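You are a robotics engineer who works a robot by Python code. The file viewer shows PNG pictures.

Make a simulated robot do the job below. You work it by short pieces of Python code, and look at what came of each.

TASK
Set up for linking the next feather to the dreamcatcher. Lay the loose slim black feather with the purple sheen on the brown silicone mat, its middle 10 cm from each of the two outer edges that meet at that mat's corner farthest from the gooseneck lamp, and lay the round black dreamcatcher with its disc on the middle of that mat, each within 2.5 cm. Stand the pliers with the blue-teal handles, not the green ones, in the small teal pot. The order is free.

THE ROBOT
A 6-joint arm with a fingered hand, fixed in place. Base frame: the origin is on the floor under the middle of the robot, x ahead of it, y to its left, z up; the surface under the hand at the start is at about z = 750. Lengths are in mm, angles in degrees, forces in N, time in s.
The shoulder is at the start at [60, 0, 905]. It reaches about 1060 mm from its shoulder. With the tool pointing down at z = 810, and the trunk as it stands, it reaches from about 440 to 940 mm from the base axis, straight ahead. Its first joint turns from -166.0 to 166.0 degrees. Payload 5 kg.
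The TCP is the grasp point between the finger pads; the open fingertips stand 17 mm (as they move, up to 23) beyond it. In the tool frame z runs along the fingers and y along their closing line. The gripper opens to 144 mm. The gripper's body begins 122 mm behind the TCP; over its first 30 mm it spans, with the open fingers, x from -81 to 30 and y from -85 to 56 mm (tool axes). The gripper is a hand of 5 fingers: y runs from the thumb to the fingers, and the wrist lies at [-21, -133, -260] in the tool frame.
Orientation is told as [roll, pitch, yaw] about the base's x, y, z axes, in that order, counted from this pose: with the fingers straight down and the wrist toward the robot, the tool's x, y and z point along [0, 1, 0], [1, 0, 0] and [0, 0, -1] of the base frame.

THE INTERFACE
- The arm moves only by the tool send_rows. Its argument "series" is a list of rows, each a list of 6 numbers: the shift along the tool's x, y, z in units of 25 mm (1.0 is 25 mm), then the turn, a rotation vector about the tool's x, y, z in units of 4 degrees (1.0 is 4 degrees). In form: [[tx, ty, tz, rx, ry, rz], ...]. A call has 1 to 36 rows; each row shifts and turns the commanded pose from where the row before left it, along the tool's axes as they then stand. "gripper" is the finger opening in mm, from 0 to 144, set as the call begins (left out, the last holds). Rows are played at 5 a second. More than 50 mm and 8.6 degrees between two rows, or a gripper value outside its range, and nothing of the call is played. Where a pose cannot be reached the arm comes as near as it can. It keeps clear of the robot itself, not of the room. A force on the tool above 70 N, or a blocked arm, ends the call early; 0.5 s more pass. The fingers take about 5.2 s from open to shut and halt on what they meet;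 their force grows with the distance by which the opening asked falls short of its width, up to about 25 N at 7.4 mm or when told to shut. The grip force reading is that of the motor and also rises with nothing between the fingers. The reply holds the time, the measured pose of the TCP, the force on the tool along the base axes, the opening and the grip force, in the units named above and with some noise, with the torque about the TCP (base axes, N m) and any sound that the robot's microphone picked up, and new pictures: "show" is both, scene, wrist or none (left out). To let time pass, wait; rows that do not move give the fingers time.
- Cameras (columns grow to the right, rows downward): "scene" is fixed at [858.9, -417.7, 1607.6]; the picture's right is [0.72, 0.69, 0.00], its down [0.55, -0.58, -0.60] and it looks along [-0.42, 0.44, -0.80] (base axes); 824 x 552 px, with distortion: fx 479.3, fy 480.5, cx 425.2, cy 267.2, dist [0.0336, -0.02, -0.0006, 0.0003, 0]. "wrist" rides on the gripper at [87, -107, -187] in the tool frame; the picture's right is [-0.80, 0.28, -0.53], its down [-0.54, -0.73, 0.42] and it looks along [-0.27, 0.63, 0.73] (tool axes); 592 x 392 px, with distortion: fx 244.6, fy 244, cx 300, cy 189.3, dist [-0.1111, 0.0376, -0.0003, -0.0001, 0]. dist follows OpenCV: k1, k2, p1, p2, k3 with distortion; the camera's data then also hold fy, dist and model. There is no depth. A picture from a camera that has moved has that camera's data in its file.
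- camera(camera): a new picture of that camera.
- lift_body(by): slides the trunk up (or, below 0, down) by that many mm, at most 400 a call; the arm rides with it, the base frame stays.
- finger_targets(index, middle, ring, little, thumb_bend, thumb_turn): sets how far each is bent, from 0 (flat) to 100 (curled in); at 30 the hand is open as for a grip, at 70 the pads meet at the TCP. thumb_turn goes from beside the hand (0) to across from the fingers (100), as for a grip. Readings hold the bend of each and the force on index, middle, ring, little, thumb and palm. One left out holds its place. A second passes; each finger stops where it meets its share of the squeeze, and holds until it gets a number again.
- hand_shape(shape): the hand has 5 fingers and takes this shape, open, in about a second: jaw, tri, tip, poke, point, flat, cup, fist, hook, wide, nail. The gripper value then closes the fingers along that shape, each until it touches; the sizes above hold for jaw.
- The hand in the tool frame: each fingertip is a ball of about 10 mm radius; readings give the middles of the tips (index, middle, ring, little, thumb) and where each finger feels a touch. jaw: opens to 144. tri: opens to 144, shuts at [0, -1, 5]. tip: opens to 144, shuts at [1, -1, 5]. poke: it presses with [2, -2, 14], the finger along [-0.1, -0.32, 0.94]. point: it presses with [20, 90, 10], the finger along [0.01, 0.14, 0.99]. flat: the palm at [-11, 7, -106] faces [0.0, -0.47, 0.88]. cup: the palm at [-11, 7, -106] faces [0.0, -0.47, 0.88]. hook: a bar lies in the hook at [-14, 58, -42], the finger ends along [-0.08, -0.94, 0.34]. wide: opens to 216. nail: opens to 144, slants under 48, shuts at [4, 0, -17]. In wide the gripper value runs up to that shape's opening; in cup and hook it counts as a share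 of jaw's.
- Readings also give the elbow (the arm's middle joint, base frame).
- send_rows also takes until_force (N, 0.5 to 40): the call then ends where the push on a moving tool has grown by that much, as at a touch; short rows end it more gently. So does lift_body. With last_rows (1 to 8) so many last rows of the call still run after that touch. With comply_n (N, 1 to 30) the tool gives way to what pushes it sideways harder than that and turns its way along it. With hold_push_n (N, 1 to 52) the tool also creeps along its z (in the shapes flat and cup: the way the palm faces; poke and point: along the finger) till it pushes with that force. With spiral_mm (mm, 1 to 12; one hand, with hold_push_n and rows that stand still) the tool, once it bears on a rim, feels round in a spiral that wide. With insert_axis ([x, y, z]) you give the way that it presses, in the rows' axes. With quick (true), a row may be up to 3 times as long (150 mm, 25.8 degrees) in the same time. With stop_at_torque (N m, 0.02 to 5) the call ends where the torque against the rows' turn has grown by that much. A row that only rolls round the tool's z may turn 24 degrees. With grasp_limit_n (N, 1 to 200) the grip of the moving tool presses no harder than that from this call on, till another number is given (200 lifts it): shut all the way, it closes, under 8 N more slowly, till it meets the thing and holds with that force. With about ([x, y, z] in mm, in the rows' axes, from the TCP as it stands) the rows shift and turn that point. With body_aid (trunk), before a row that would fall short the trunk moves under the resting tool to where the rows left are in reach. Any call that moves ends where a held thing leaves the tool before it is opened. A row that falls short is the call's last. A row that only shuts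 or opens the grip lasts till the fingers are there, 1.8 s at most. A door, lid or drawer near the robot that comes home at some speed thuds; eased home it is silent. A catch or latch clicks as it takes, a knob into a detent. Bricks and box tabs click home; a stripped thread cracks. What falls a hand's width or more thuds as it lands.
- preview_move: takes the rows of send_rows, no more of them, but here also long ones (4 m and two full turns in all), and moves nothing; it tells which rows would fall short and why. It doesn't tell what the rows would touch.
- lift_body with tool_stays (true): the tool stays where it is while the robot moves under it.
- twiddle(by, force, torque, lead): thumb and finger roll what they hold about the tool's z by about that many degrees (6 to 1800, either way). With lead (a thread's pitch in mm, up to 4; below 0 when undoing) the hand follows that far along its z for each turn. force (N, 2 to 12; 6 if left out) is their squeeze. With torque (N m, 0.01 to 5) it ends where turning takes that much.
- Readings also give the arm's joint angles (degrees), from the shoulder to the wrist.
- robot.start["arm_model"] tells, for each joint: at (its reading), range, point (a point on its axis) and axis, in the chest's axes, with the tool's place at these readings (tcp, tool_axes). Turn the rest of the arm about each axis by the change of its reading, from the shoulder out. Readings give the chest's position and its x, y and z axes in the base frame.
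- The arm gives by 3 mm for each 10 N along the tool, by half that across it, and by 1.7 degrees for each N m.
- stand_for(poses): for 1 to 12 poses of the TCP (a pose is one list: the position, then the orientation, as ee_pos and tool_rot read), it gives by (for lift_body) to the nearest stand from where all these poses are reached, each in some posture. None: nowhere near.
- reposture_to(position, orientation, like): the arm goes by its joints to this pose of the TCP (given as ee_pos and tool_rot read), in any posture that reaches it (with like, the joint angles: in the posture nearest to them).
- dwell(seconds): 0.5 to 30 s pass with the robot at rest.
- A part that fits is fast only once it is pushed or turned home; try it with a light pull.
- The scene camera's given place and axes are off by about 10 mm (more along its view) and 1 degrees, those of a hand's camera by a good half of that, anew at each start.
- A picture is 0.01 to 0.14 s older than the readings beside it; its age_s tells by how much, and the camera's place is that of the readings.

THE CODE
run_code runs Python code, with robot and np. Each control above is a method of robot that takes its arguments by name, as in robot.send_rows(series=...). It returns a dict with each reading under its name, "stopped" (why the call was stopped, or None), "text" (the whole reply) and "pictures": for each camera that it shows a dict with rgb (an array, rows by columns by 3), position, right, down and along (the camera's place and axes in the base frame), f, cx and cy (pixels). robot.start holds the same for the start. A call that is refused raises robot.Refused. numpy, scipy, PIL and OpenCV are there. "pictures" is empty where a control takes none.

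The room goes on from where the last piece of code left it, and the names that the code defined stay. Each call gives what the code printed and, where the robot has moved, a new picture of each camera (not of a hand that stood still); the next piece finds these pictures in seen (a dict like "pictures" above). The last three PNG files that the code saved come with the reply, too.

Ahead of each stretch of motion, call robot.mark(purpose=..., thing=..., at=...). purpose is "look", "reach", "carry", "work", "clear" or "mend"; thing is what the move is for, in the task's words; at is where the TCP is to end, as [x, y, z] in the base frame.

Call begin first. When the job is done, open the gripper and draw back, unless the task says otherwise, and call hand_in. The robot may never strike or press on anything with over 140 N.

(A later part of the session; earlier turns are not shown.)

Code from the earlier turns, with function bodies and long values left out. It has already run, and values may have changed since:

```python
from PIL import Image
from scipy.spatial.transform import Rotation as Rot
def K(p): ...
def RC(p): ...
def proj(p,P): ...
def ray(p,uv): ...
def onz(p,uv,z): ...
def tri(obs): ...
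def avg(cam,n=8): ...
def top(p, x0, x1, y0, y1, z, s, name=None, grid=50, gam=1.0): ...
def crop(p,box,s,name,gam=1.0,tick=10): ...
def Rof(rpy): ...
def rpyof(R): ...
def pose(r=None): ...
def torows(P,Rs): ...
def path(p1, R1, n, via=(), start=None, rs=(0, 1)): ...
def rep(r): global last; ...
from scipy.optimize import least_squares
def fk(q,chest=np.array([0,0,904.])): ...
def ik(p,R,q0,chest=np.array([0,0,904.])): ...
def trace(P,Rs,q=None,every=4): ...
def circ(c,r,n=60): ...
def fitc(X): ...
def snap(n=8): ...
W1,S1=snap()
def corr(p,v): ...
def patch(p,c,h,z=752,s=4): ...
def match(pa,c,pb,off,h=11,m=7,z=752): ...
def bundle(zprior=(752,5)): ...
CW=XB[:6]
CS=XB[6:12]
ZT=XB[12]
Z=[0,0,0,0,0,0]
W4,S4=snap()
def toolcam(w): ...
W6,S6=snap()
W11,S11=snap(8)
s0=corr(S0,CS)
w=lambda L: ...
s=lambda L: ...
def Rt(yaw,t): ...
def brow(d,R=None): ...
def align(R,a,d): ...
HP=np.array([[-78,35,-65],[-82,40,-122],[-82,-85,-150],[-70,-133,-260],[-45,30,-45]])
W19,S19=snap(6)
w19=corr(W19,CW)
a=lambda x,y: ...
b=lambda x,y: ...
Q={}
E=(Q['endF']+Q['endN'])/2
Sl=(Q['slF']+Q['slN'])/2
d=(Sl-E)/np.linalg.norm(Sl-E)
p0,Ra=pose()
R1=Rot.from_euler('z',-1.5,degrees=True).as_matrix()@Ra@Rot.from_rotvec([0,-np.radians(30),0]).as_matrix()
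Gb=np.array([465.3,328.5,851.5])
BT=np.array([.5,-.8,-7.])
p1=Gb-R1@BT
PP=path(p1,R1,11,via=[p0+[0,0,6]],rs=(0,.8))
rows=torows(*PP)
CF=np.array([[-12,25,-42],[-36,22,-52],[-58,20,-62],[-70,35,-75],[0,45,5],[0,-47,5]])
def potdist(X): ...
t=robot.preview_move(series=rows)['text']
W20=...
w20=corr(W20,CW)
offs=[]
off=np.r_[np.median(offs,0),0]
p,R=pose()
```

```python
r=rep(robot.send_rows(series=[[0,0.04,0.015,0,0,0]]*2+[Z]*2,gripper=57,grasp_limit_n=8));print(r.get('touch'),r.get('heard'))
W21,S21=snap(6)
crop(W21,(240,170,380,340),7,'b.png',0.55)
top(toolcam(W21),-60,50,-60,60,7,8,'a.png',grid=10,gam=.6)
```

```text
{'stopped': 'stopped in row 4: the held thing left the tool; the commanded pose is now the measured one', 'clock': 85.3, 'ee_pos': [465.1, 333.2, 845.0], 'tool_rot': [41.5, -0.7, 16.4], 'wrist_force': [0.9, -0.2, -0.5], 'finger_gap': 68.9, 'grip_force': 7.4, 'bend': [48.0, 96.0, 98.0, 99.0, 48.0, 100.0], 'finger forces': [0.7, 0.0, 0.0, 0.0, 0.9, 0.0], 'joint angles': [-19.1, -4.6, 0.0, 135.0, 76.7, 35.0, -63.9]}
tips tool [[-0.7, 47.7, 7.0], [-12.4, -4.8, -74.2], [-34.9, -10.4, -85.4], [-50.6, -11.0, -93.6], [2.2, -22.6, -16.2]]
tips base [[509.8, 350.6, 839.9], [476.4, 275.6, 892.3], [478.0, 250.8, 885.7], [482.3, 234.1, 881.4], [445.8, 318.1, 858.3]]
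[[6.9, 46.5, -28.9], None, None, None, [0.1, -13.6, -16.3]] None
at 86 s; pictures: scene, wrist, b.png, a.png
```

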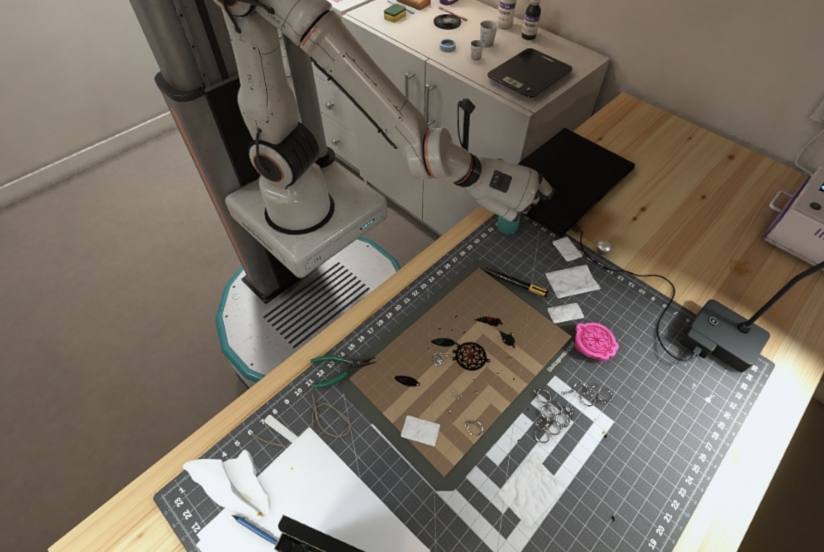

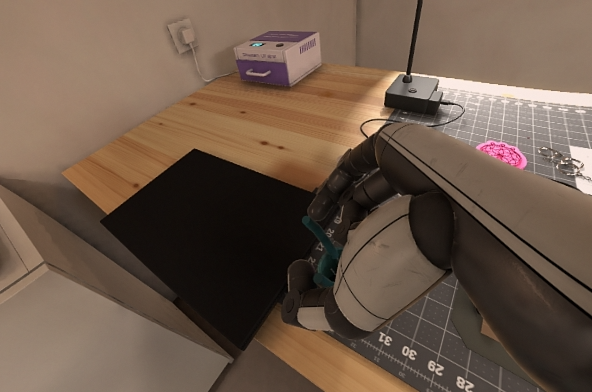

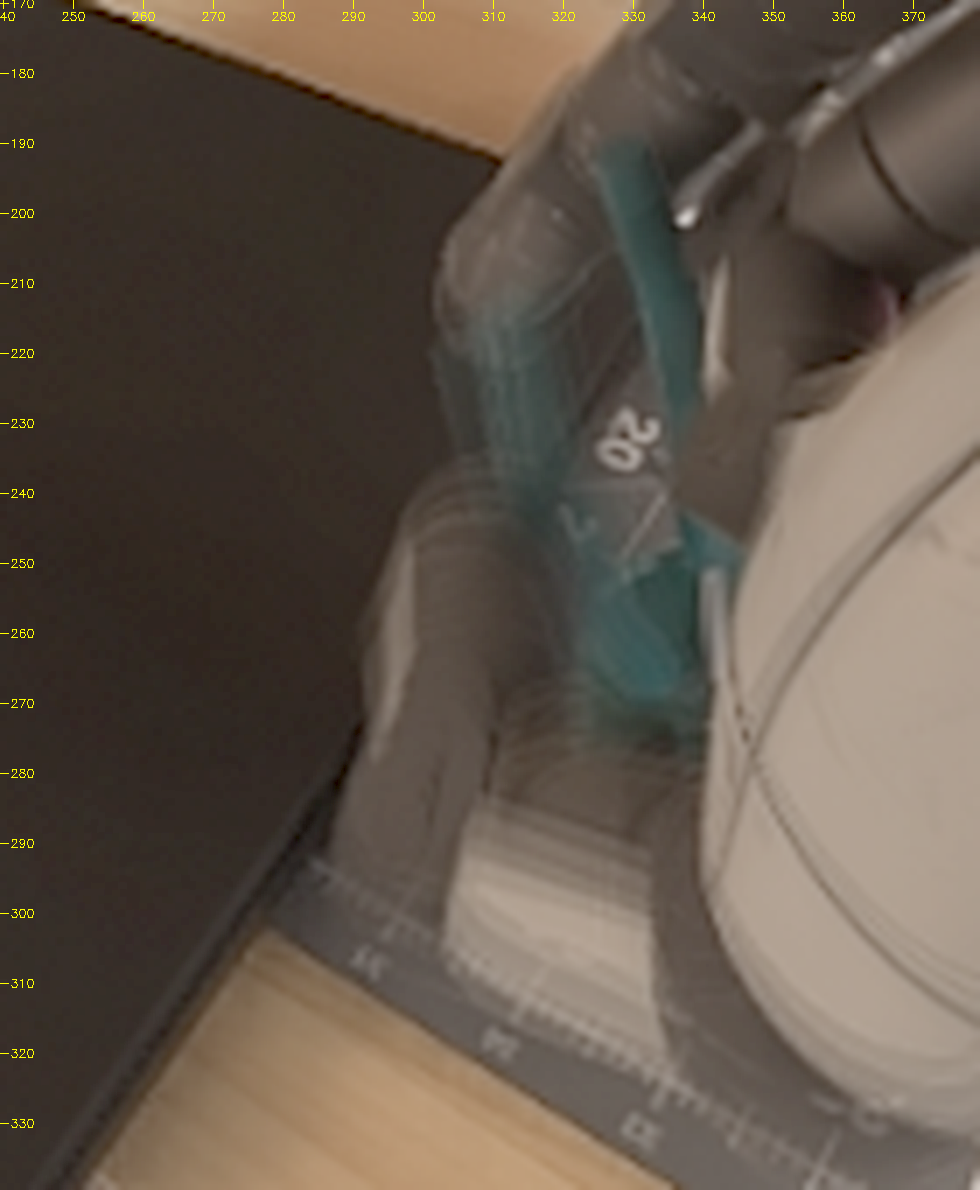

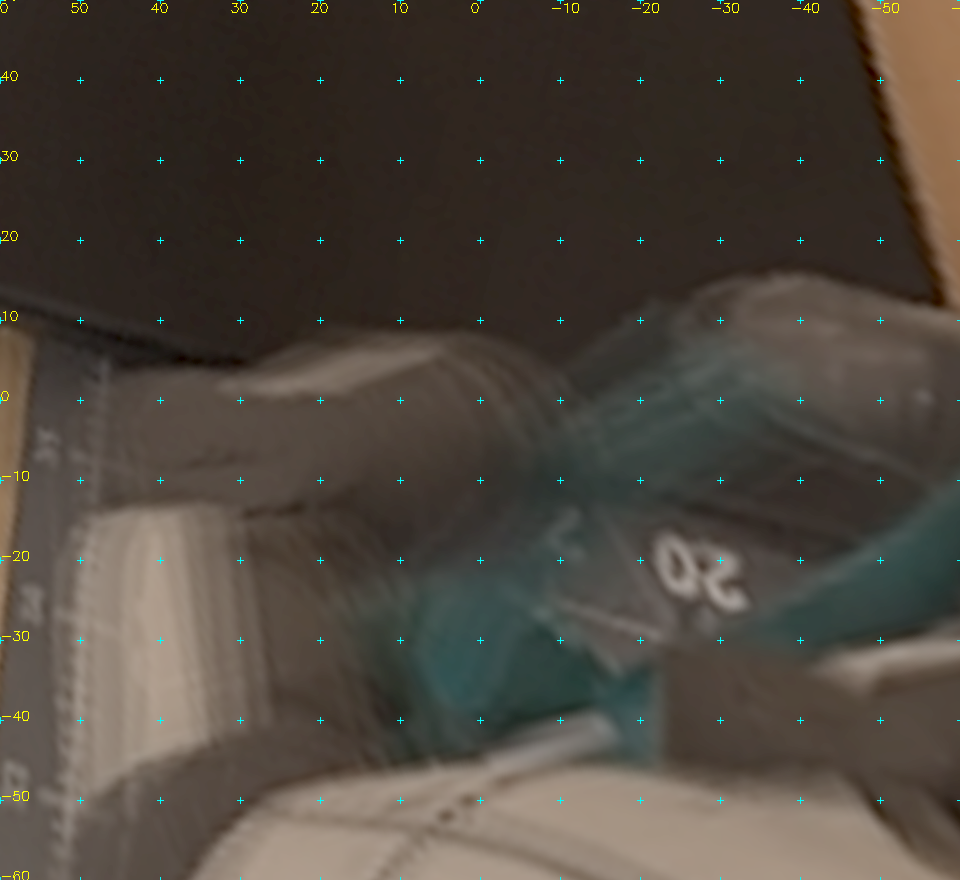

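```python
r=rep(robot.dwell(seconds=0.5));print(r['text'])
W22,S22=snap(6)
crop(W22,(260,170,380,340),7,'b.png',0.5)
crop(S22,(460,160,570,270),9,'c.png',0.7)
```

```text
{'stopped': None, 'clock': 86.7, 'ee_pos': [465.1, 333.1, 844.9], 'tool_rot': [41.5, -0.7, 16.4], 'wrist_force': [-0.1, -0.2, -1.0], 'finger_gap': 56.7, 'grip_force': 0.1, 'bend': [59.0, 93.0, 95.0, 97.0, 48.0, 100.0], 'finger forces': [0.0, 0.1, 0.1, 0.0, 0.1, 0.0], 'joint angles': [-19.0, -4.6, 0.0, 135.0, 76.7, 35.0, -63.9]}
tips tool [[0.2, 39.0, -8.6], [-13.5, -5.2, -67.0], [-35.1, -10.0, -79.0], [-51.8, -10.6, -90.0], [-1.9, -39.3, -9.7]]
tips base [[504.0, 338.8, 851.9], [475.0, 279.2, 886.1], [477.3, 254.7, 880.7], [482.3, 235.6, 877.9], [429.5, 314.5, 850.4]]
clock: 86.7
ee_pos: [465.1, 333.1, 844.9]
tool_rot: [41.5, -0.7, 16.4]
wrist_force: [-0.1, -0.2, -1.0]
mean force: [0.24, -0.15, -0.33]
ft_torque: [-0.01, 0.02, 0.0]
finger_gap: 56.7
grip_force: 0.1
shape: nail
bend: [59.0, 93.0, 95.0, 97.0, 48.0, 100.0]
finger forces: [0.0, 0.1, 0.1, 0.0, 0.1, 0.0]
fingertips: [[0.2, 39.0, -8.6], [-13.5, -5.2, -67.0], [-35.1, -10.0, -79.0], [-51.8, -10.6, -90.0], [-1.9, -39.3, -9.7]]
joint angles: [-19.0, -4.6, 0.0, 135.0, 76.7, 35.0, -63.9]
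elbow: [68.5, 0.8, 1264.3]
trunk travel left (down, up): [-314.0, 276.0]
chest position: [-0.4, 0.4, 904.0]
chest axes: [[1.0, 0.0, -0.0005], [0.0, 1.0, -0.0008], [0.0005, 0.0008, 1.0]]
at 87 s; pictures: scene, wrist, b.png, c.png
```

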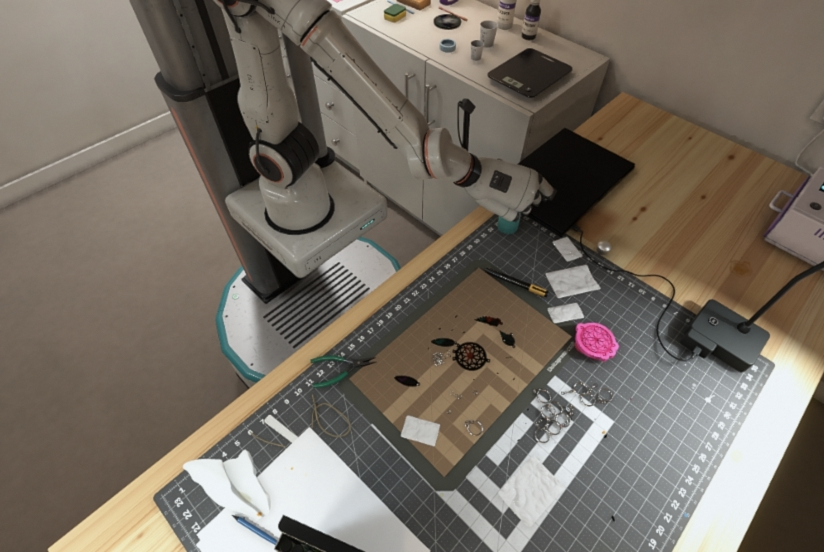

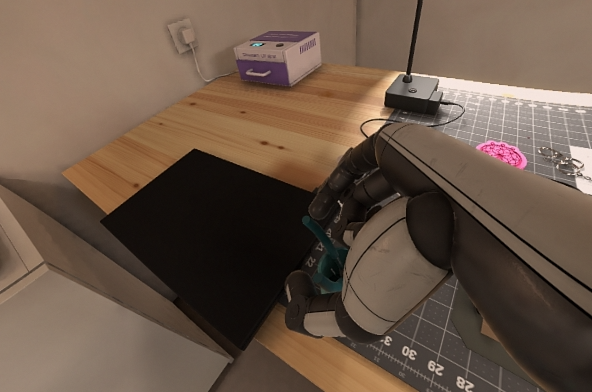

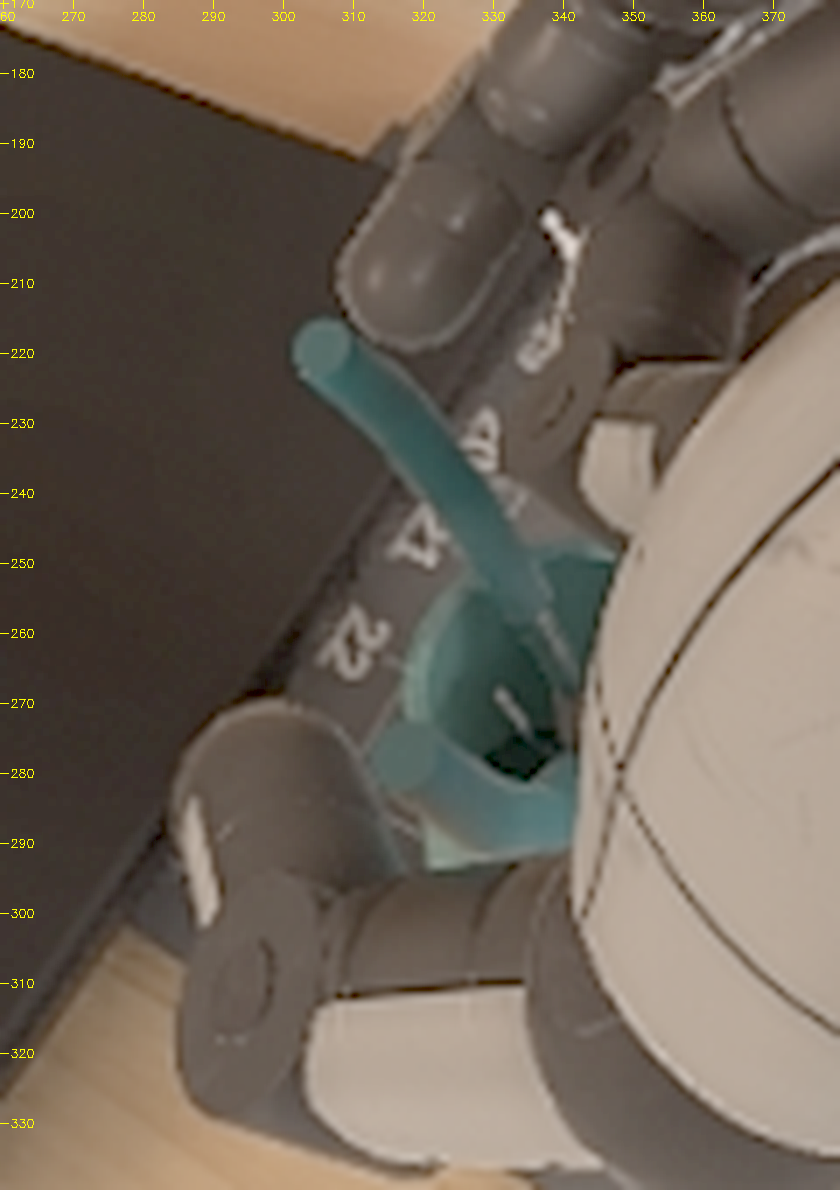

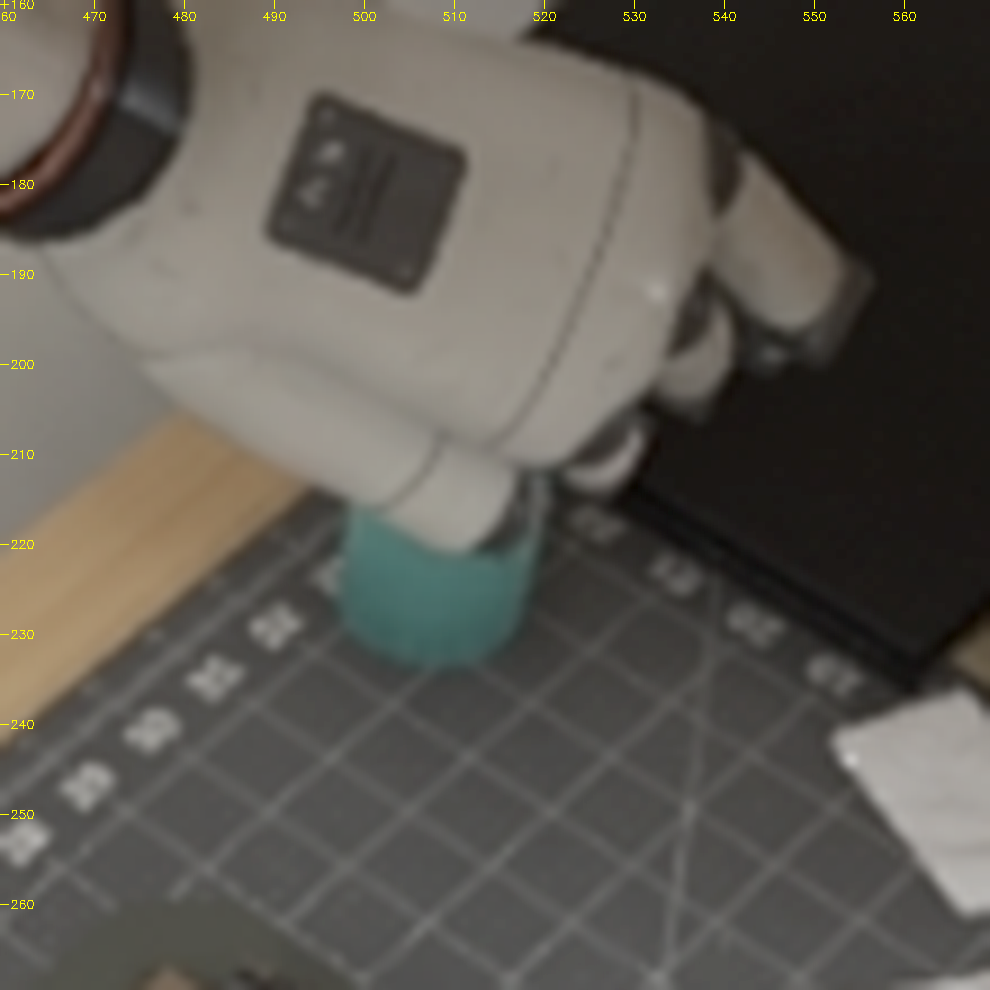

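```python
w22=corr(W22,CW);p,R=pose()
a2=lambda x,y:(x/7+260-.5,y/7+170-.5)
for z in (865,870,875,880,885):
    X=onz(w22,[a2(321,345),a2(402,757)],z);print(z,np.round(X,1).tolist(),np.linalg.norm(X[0]-X[1]),np.round((X-p)@R).tolist())
top(w22,420,530,250,370,820,7,'a.png',grid=10,gam=.5)
# pliers model: s along axis from nose, w across
Mo=np.array([[122,25.4,0],[122,-25.4,0],[58.5,13.8,0],[82,-7.3,0]]);U=np.array([a2(321,345),a2(402,757),a2(528,603),a2(497,688)])
def f(x):
    Rm=Rot.from_rotvec(x[3:]).as_matrix();X=x[:3]+Mo@Rm.T
    t=(820-x[2])/Rm[2,0];c=x[:3]+t*Rm[:,0]
    return np.r_[(proj(w22,X)-U).ravel(),((c[:2]-[475,297])@Rm[:2,1])/2]
Rm0=np.array([[0,0,1.],[.6,.8,0],[-.8,.6,0]]).T
sol=least_squares(f,np.r_[475,297,757,Rot.from_matrix(Rm0).as_rotvec()]);Rm=Rot.from_rotvec(sol.x[3:]).as_matrix();No=sol.x[:3]
print(np.round(sol.fun,1),No,np.round(Rm.T,2),np.degrees(np.arccos(Rm[2,0])))
HL=np.array([[s_,sg*np.interp(s_,[58.5,78,98.5,122],[13.8,23.6,27.5,25.4]),0] for sg in (1,-1) for s_ in np.linspace(62,122,7)])
HB=No+HL@Rm.T;print(np.round(HB));print(np.round((HB-p)@R))
im=W22['rgb'].copy()
for uv in proj(w22,HB):im[int(round(uv[1])),int(round(uv[0]))]=(255,0,0)
crop(im,(260,170,380,340),7,'b.png',0.5)
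```

```text
865 [[483.9, 337.6, 865.0], [440.2, 299.4, 865.0]] 57.98820462942223 [[12.0, 20.0, -16.0], [-5.0, -33.0, -32.0]]
870 [[481.0, 335.1, 870.0], [438.5, 298.0, 870.0]] 56.38091417952193 [[15.0, 16.0, -20.0], [-3.0, -35.0, -36.0]]
875 [[478.0, 332.6, 875.0], [436.8, 296.5, 875.0]] 54.77362372962159 [[17.0, 13.0, -25.0], [-0.0, -37.0, -41.0]]
880 [[475.1, 330.1, 880.0], [435.1, 295.1, 880.0]] 53.16633327972126 [[19.0, 9.0, -30.0], [3.0, -39.0, -45.0]]
885 [[472.2, 327.7, 885.0], [433.4, 293.7, 885.0]] 51.55904282982096 [[21.0, 6.0, -35.0], [5.0, -41.0, -50.0]]
[-0.  -0.1 -0.2 -0.2 -0.3 -0.4  0.5  0.9  0.3] [491.11007539 286.76308088 765.85132133] [[-0.29  0.21  0.93]
 [ 0.75  0.66  0.09]
 [-0.59  0.72 -0.35]] 21.306910314557065
[[485. 310. 825.]
 [485. 316. 835.]
 [485. 320. 844.]
 [484. 324. 854.]
 [481. 326. 863.]
 [478. 328. 872.]
 [474. 329. 882.]
 [461. 290. 822.]
 [454. 289. 831.]
 [449. 288. 840.]
 [444. 289. 849.]
 [441. 291. 859.]
 [438. 293. 868.]
 [436. 296. 877.]]
[[-34.  12.  -3.]
 [-24.  14.  -7.]
 [-14.  16. -11.]
 [ -5.  15. -16.]
 [  4.  14. -21.]
 [ 12.  11. -26.]
 [ 20.   8. -32.]
 [-45. -16. -10.]
 [-39. -23. -16.]
 [-32. -28. -22.]
 [-24. -32. -28.]
 [-16. -35. -33.]
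 [ -7. -37. -38.]
 [  1. -38. -43.]]
at 87 s; pictures: a.png, b.png
```

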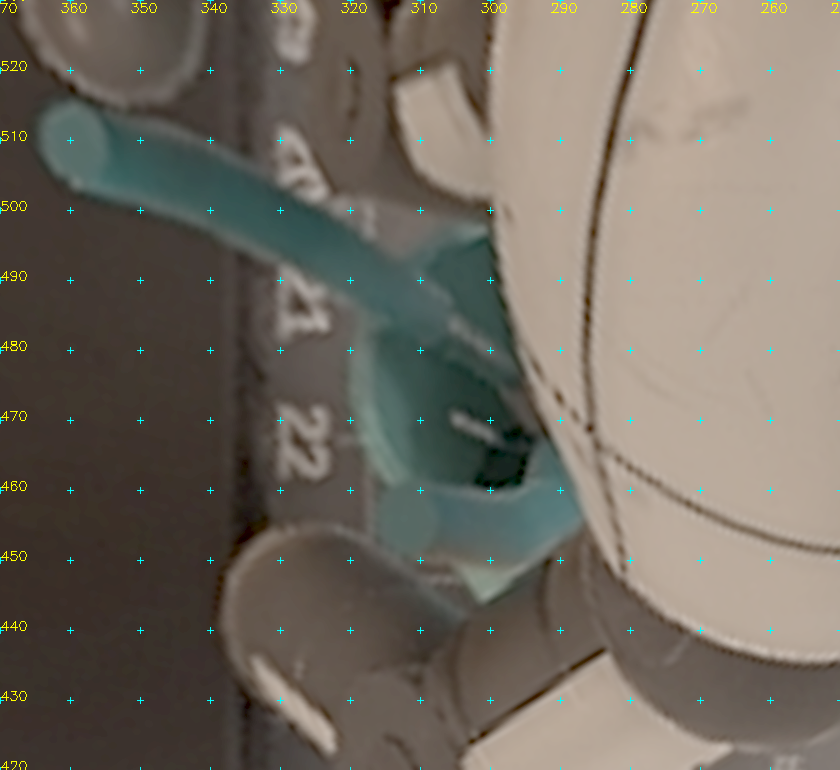

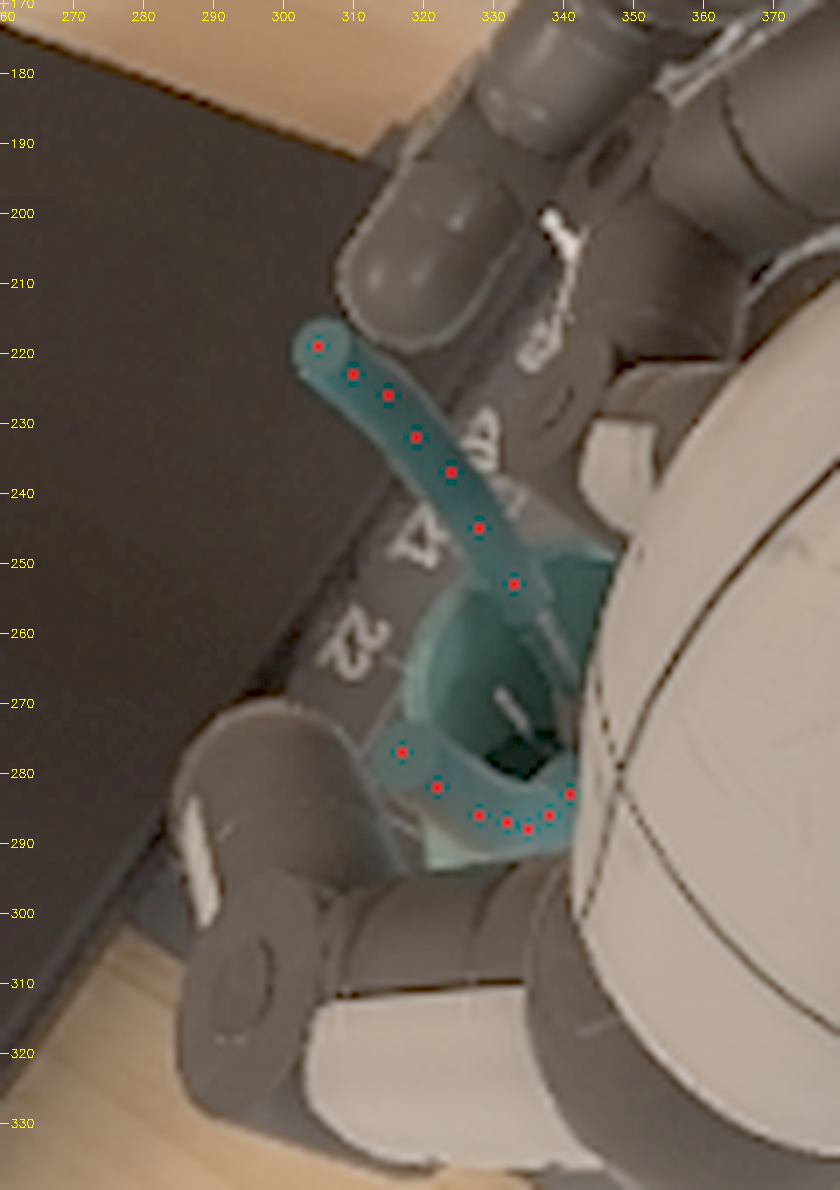

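```python
for w,L in ((W22,[(298,281),(298,308),(320,312),(345,312)]),(W20,[(283,292),(290,298),(305,303),(330,304)]),(W19,[(281,302),(290,305),(305,309),(328,308)])):
    q=corr(w,CW);pp,RR=w['ee'];o=RR.T@(q['position']-pp);d=ray(q,L)@RR
    print(np.round(o+d*((0-o[0])/d[:,0])[:,None]).tolist(),w['tips'][4])
p0,Ra=pose()
p1=np.array([480,200,1020.]);R1=Rt(8,-15)
side=-Ra[:,1]
PP=path(p1,R1,18,via=[p0+side*22+[0,8,35],p0+side*12+[0,10,130]],rs=(.4,1));rows=torows(*PP)
for p,R in list(zip(*PP))[:9]:print(np.round(p),np.round((HB[[3,6,10,13]]-p)@R).tolist())
trace(*PP,every=3);print(robot.preview_move(series=rows)['text'])
```

```text
[[0.0, -36.0, -14.0], [0.0, -58.0, -27.0], [0.0, -63.0, -55.0], [0.0, -64.0, -78.0]] [ -1.9 -39.3  -9.7]
[[0.0, -44.0, 10.0], [0.0, -51.0, -6.0], [0.0, -57.0, -31.0], [0.0, -60.0, -60.0]] [  0.2 -47.1   4.3]
[[0.0, -55.0, -0.0], [0.0, -58.0, -17.0], [0.0, -63.0, -39.0], [0.0, -63.0, -64.0]] [  0.3 -55.2   4.4]
[465. 333. 845.] [[-5.0, 15.0, -16.0], [20.0, 8.0, -32.0], [-24.0, -32.0, -28.0], [1.0, -38.0, -43.0]]
[465. 333. 846.] [[-6.0, 16.0, -16.0], [19.0, 9.0, -31.0], [-25.0, -32.0, -27.0], [1.0, -37.0, -42.0]]
[463. 333. 848.] [[-8.0, 17.0, -14.0], [17.0, 10.0, -30.0], [-27.0, -31.0, -26.0], [-1.0, -36.0, -41.0]]
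[461. 333. 853.] [[-11.0, 19.0, -11.0], [14.0, 12.0, -27.0], [-30.0, -29.0, -23.0], [-5.0, -34.0, -38.0]]
[459. 334. 859.] [[-16.0, 21.0, -7.0], [8.0, 14.0, -22.0], [-35.0, -27.0, -18.0], [-10.0, -32.0, -33.0]]
[457. 334. 869.] [[-23.0, 23.0, -0.0], [2.0, 16.0, -16.0], [-42.0, -25.0, -12.0], [-17.0, -30.0, -27.0]]
[455. 333. 881.] [[-31.0, 25.0, 9.0], [-6.0, 18.0, -6.0], [-50.0, -23.0, -3.0], [-24.0, -28.0, -18.0]]
[454. 331. 895.] [[-39.0, 26.0, 21.0], [-14.0, 19.0, 5.0], [-58.0, -21.0, 9.0], [-32.0, -27.0, -6.0]]
[454. 326. 911.] [[-46.0, 27.0, 36.0], [-22.0, 20.0, 20.0], [-66.0, -20.0, 25.0], [-40.0, -26.0, 9.0]]
0 [465. 333. 845.] [-19.  -5.   0. 135.  77.  35. -63.] 0.0 wrist [ 388.  114. 1024.]
3 [461. 333. 853.] [-19.  -6.  -0. 135.  75.  35. -61.] 0.0 wrist [ 384.  114. 1032.]
6 [455. 333. 881.] [-20. -10.  -0. 134.  67.  35. -52.] 0.0 wrist [ 378.  114. 1060.]
9 [455. 320. 929.] [-19. -15.  -0. 131.  50.  39. -36.] 0.0 wrist [ 375.  107. 1114.]
12 [464. 280. 978.] [-19. -20.   0. 123.  22.  45. -15.] 0.0 wrist [ 368.  103. 1192.]
15 [ 475.  226. 1010.] [-18. -22.   0. 117.   0.  53.  -5.] 0.0 wrist [ 362.   98. 1248.]
18 [ 480.  200. 1020.] [-18. -22.   0. 115.  -7.  56.  -4.] 0.0 wrist [ 360.   94. 1266.]
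every row is in reach
fingertips at the last pose, as now bent (base frame): [[520.0, 204.0, 1028.0], [480.0, 170.0, 1082.0], [479.0, 145.0, 1088.0], [480.0, 126.0, 1093.0], [443.0, 190.0, 1030.0]]
at 87 s; pictures: scene, wrist
```

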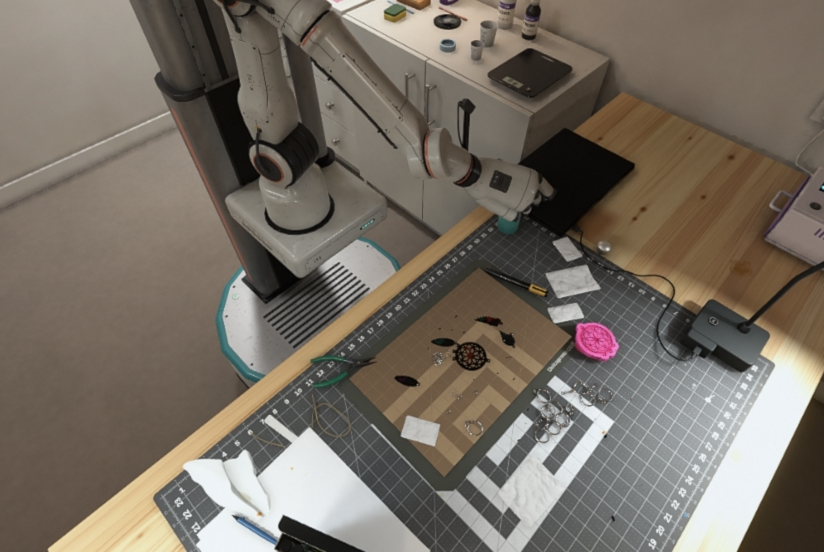

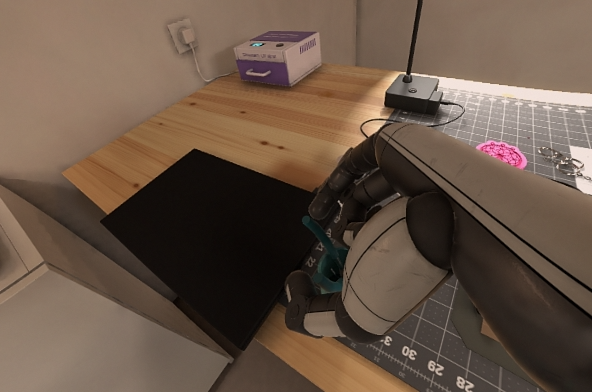

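```python
p1=np.array([465,205,1020.]);R1=Rt(10,-20)
PP=path(p1,R1,18,via=[p0+side*22+[0,8,35],p0+side*12+[0,10,130]],rs=(.4,1));rows=torows(*PP)
t=robot.preview_move(series=rows)['text'];print(t)
robot.mark(purpose='clear',thing='pliers with the blue-teal handles',at=p1.tolist())
if t.startswith('every'):
    r=rep(robot.send_rows(series=rows,gripper=144));print(r.get('touch'),r['text'][-120:])
    W23,S23=snap(12)
    crop(S23,(470,150,560,250),10,'c.png',0.6)
    s23=corr(S23,CS)
    A=top(s23,420,820,-290,340,ZT,2,None,grid=50,gam=.7);B=top(s0,420,820,-290,340,ZT,2,None,grid=50,gam=.7)
    Image.fromarray(np.vstack([A,B])).save('a.png')
    uv=proj(corr(W23,CW),[470,300,820])[0].astype(int);print(uv)
    crop(W23,(uv[0]-70,uv[1]-60,uv[0]+70,uv[1]+60),7,'b.png',0.6)
```

```text
every row is in reach
fingertips at the last pose, as now bent (base frame): [[505.0, 209.0, 1028.0], [467.0, 170.0, 1079.0], [467.0, 144.0, 1083.0], [469.0, 125.0, 1086.0], [429.0, 193.0, 1029.0]]
{'stopped': None, 'clock': 92.0, 'ee_pos': [468.0, 205.2, 1020.6], 'tool_rot': [20.2, -0.4, 10.0], 'wrist_force': [1.3, -0.6, -0.2], 'finger_gap': 138.1, 'grip_force': 0.1, 'bend': [30.0, 93.0, 95.0, 96.0, 33.0, 97.0], 'finger forces': [0.1, 0.1, 0.0, 0.1, 0.0, 0.1], 'joint angles': [-14.1, -24.1, 0.0, 117.6, 3.0, 56.2, -11.5]}
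tips tool [[0.8, 80.5, 4.1], [-13.5, -5.2, -67.0], [-35.1, -10.0, -79.0], [-51.1, -11.4, -88.4], [0.2, -82.6, 4.0]]
tips base [[546.9, 221.3, 1017.6], [468.7, 169.0, 1078.8], [468.2, 144.1, 1082.5], [470.0, 125.9, 1085.8], [386.4, 192.4, 1016.3]]
None  276.0]
chest position: [-0.6, 0.3, 904.0]
chest axes: [[1.0, 0.0, -0.0002], [0.0, 1.0, -0.0006], [0.0002, 0.0006, 1.0]]
[223 263]
at 92 s; pictures: scene, wrist, c.png, a.png, b.png
```

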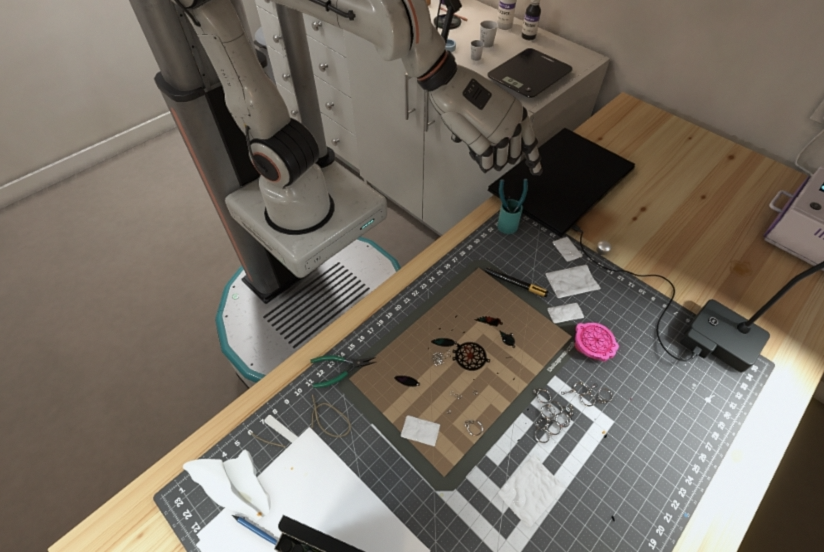

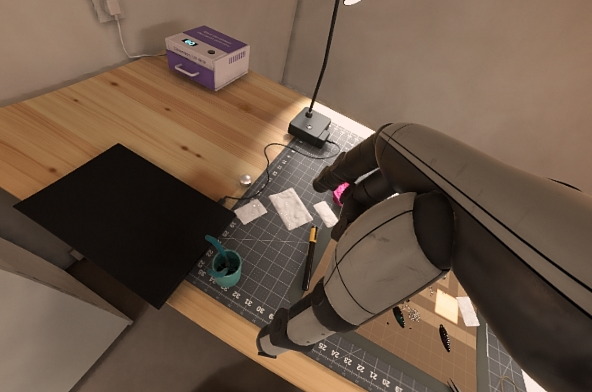

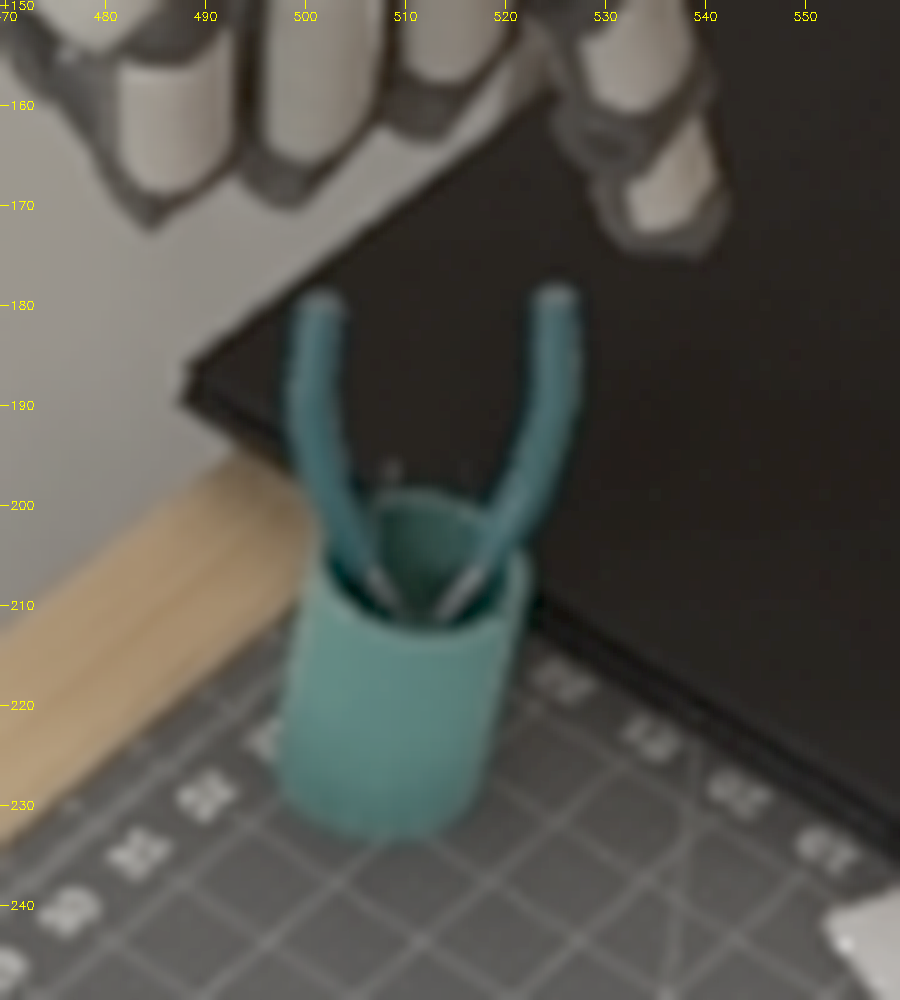

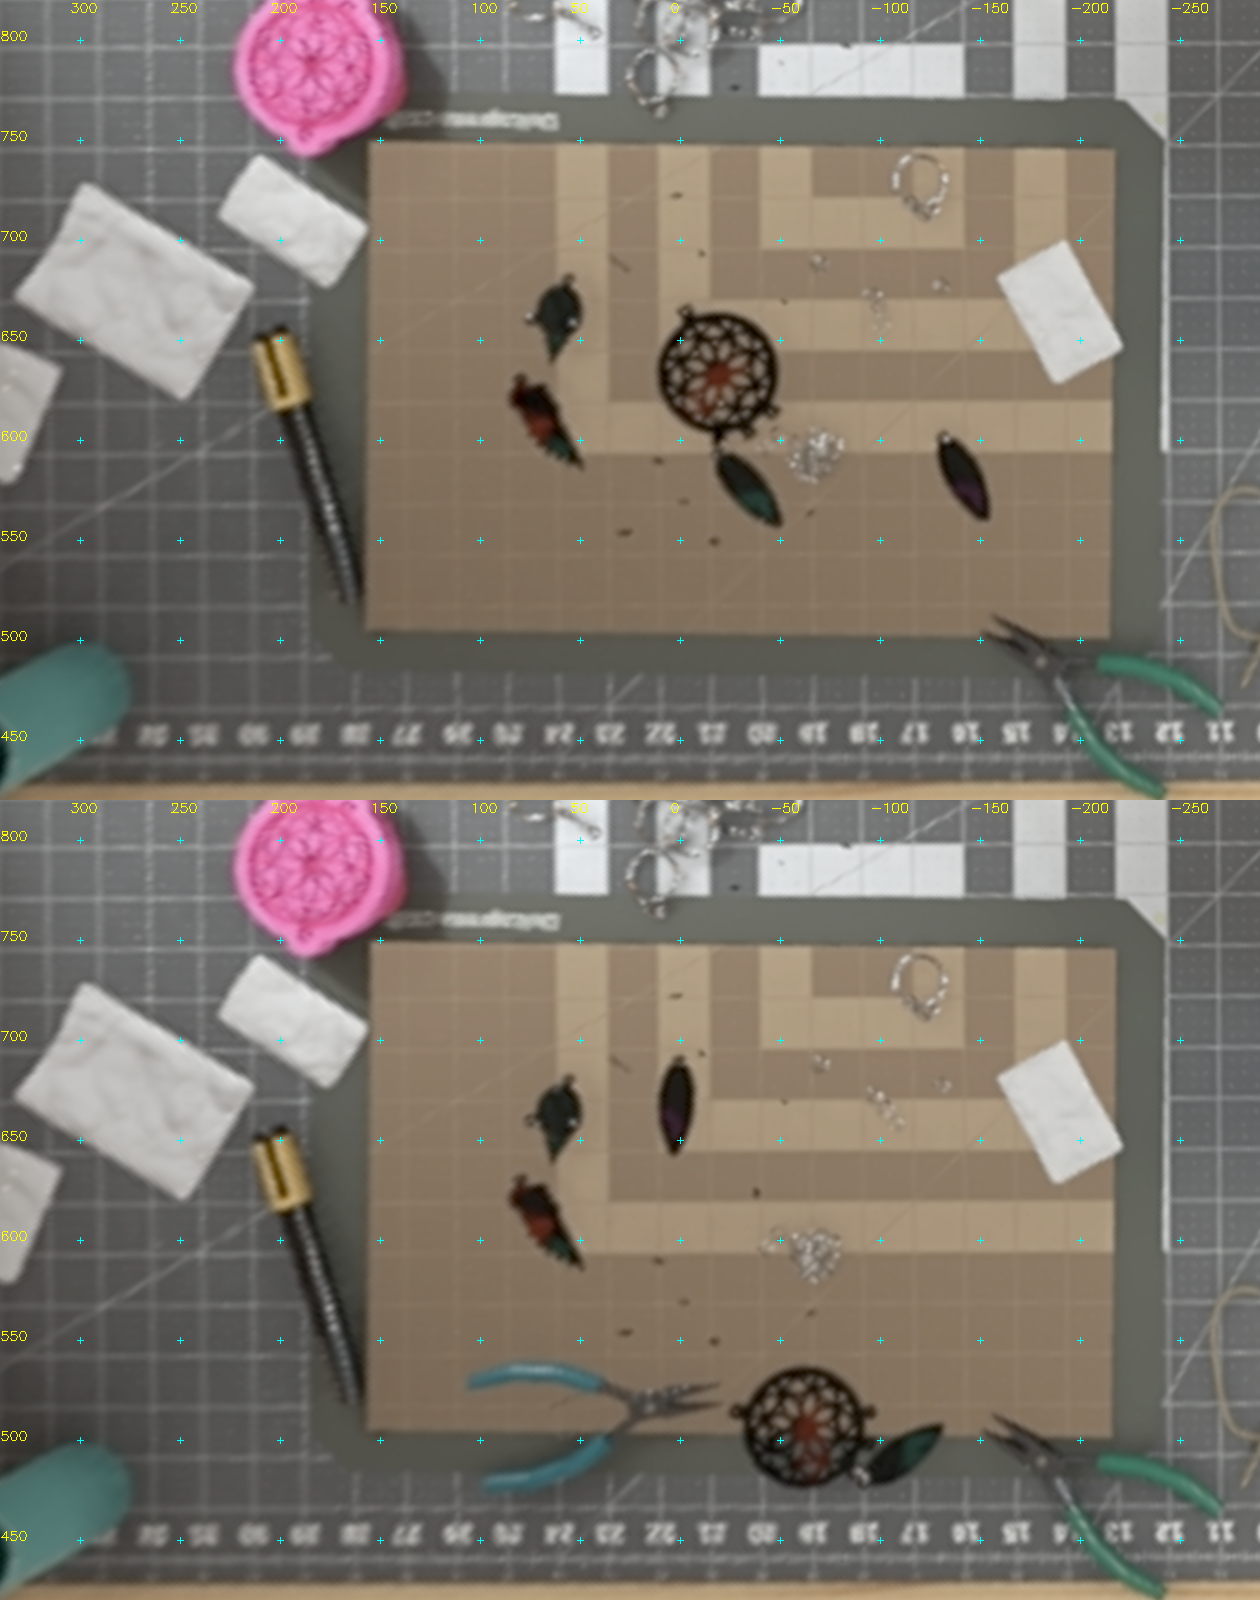

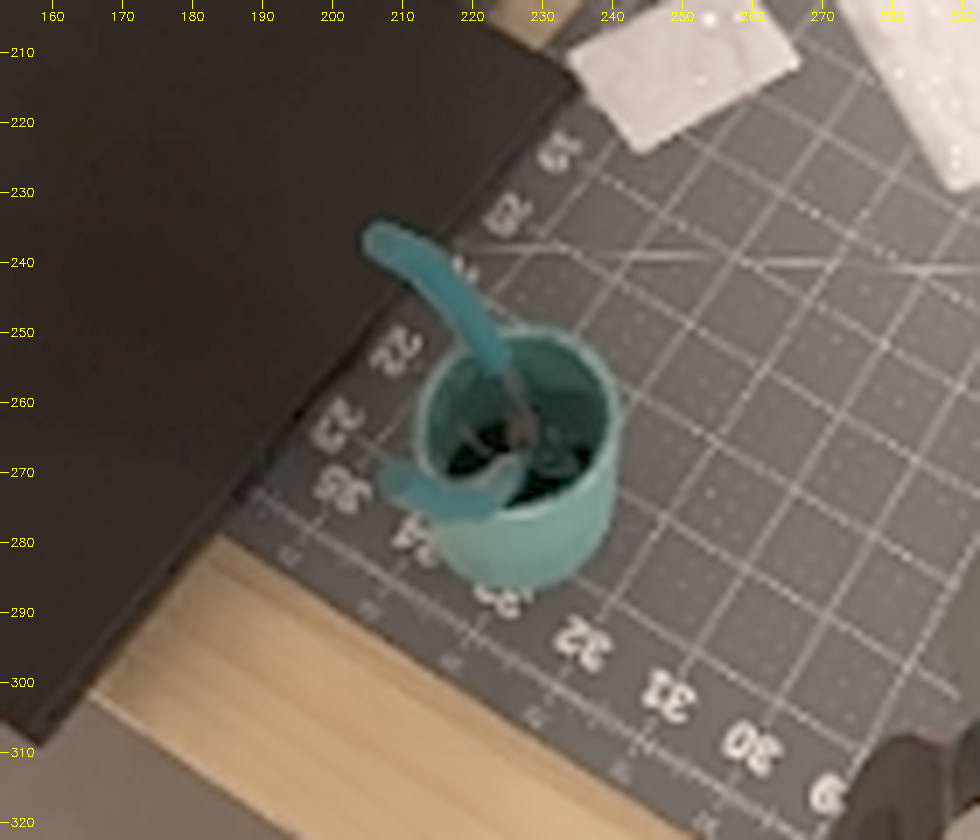

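```python
w23=corr(W23,CW)
a3=lambda x,y:(x/7+153-.5,y/7+203-.5);b3=lambda x,y:(x/10+470-.5,y/10+150-.5)
Q=[tri([(w23,u),(s23,v)])[0] for u,v in [(a3(378,240),b3(555,295)),(a3(398,480),b3(322,302)),(a3(498,368),b3(482,575))]]
E=(Q[0]+Q[1])/2;wv=(Q[0]-Q[1])/np.linalg.norm(Q[0]-Q[1]);d=Q[2]-13.8*wv-E;d/=np.linalg.norm(d)
print(np.round(Q,1),'lean',np.degrees(np.arccos(-d[2])),'nose',E+122*d)
A=[top(q,640,700,-130,-70,ZT+.5,6,None,grid=10,gam=.8) for q in (corr(W1,CW),corr(W4,CW),corr(W6,CW),corr(W11,CW))]
Image.fromarray(np.hstack(A)).save('a.png')
S24=avg('scene',8);print('pliers still',np.abs(S24['rgb'][175:235,495:530].astype(float)-S23['rgb'][175:235,495:530]).mean())
```

```text
[[473.5 331.7 880.6]
 [436.2 297.4 876.8]
 [483.6 310.1 816.9]] lean 20.22083852296961 nose [488.80466302 289.52206789 764.19353493]
pliers still 0.25761904761904764
at 92 s; pictures: a.png
```

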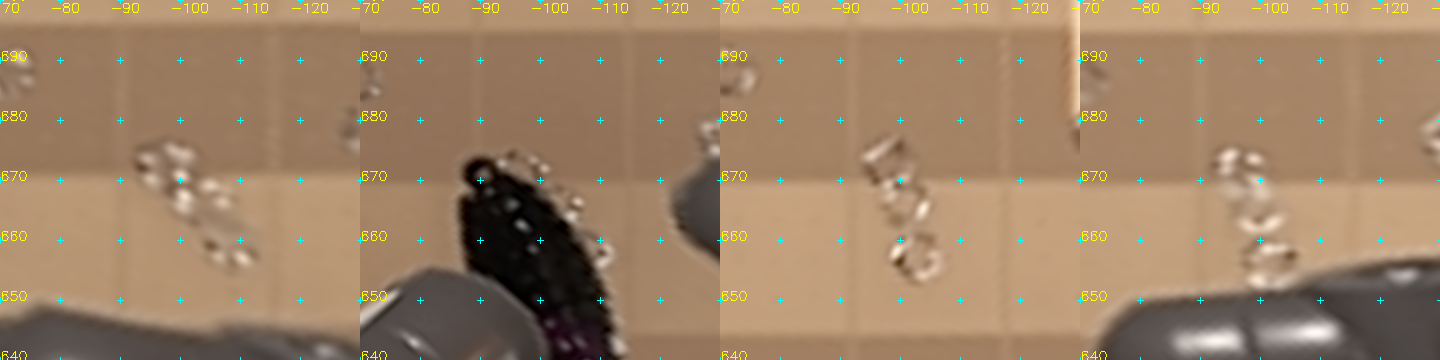

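Request:
hand_in()

```text
Handed in.
```

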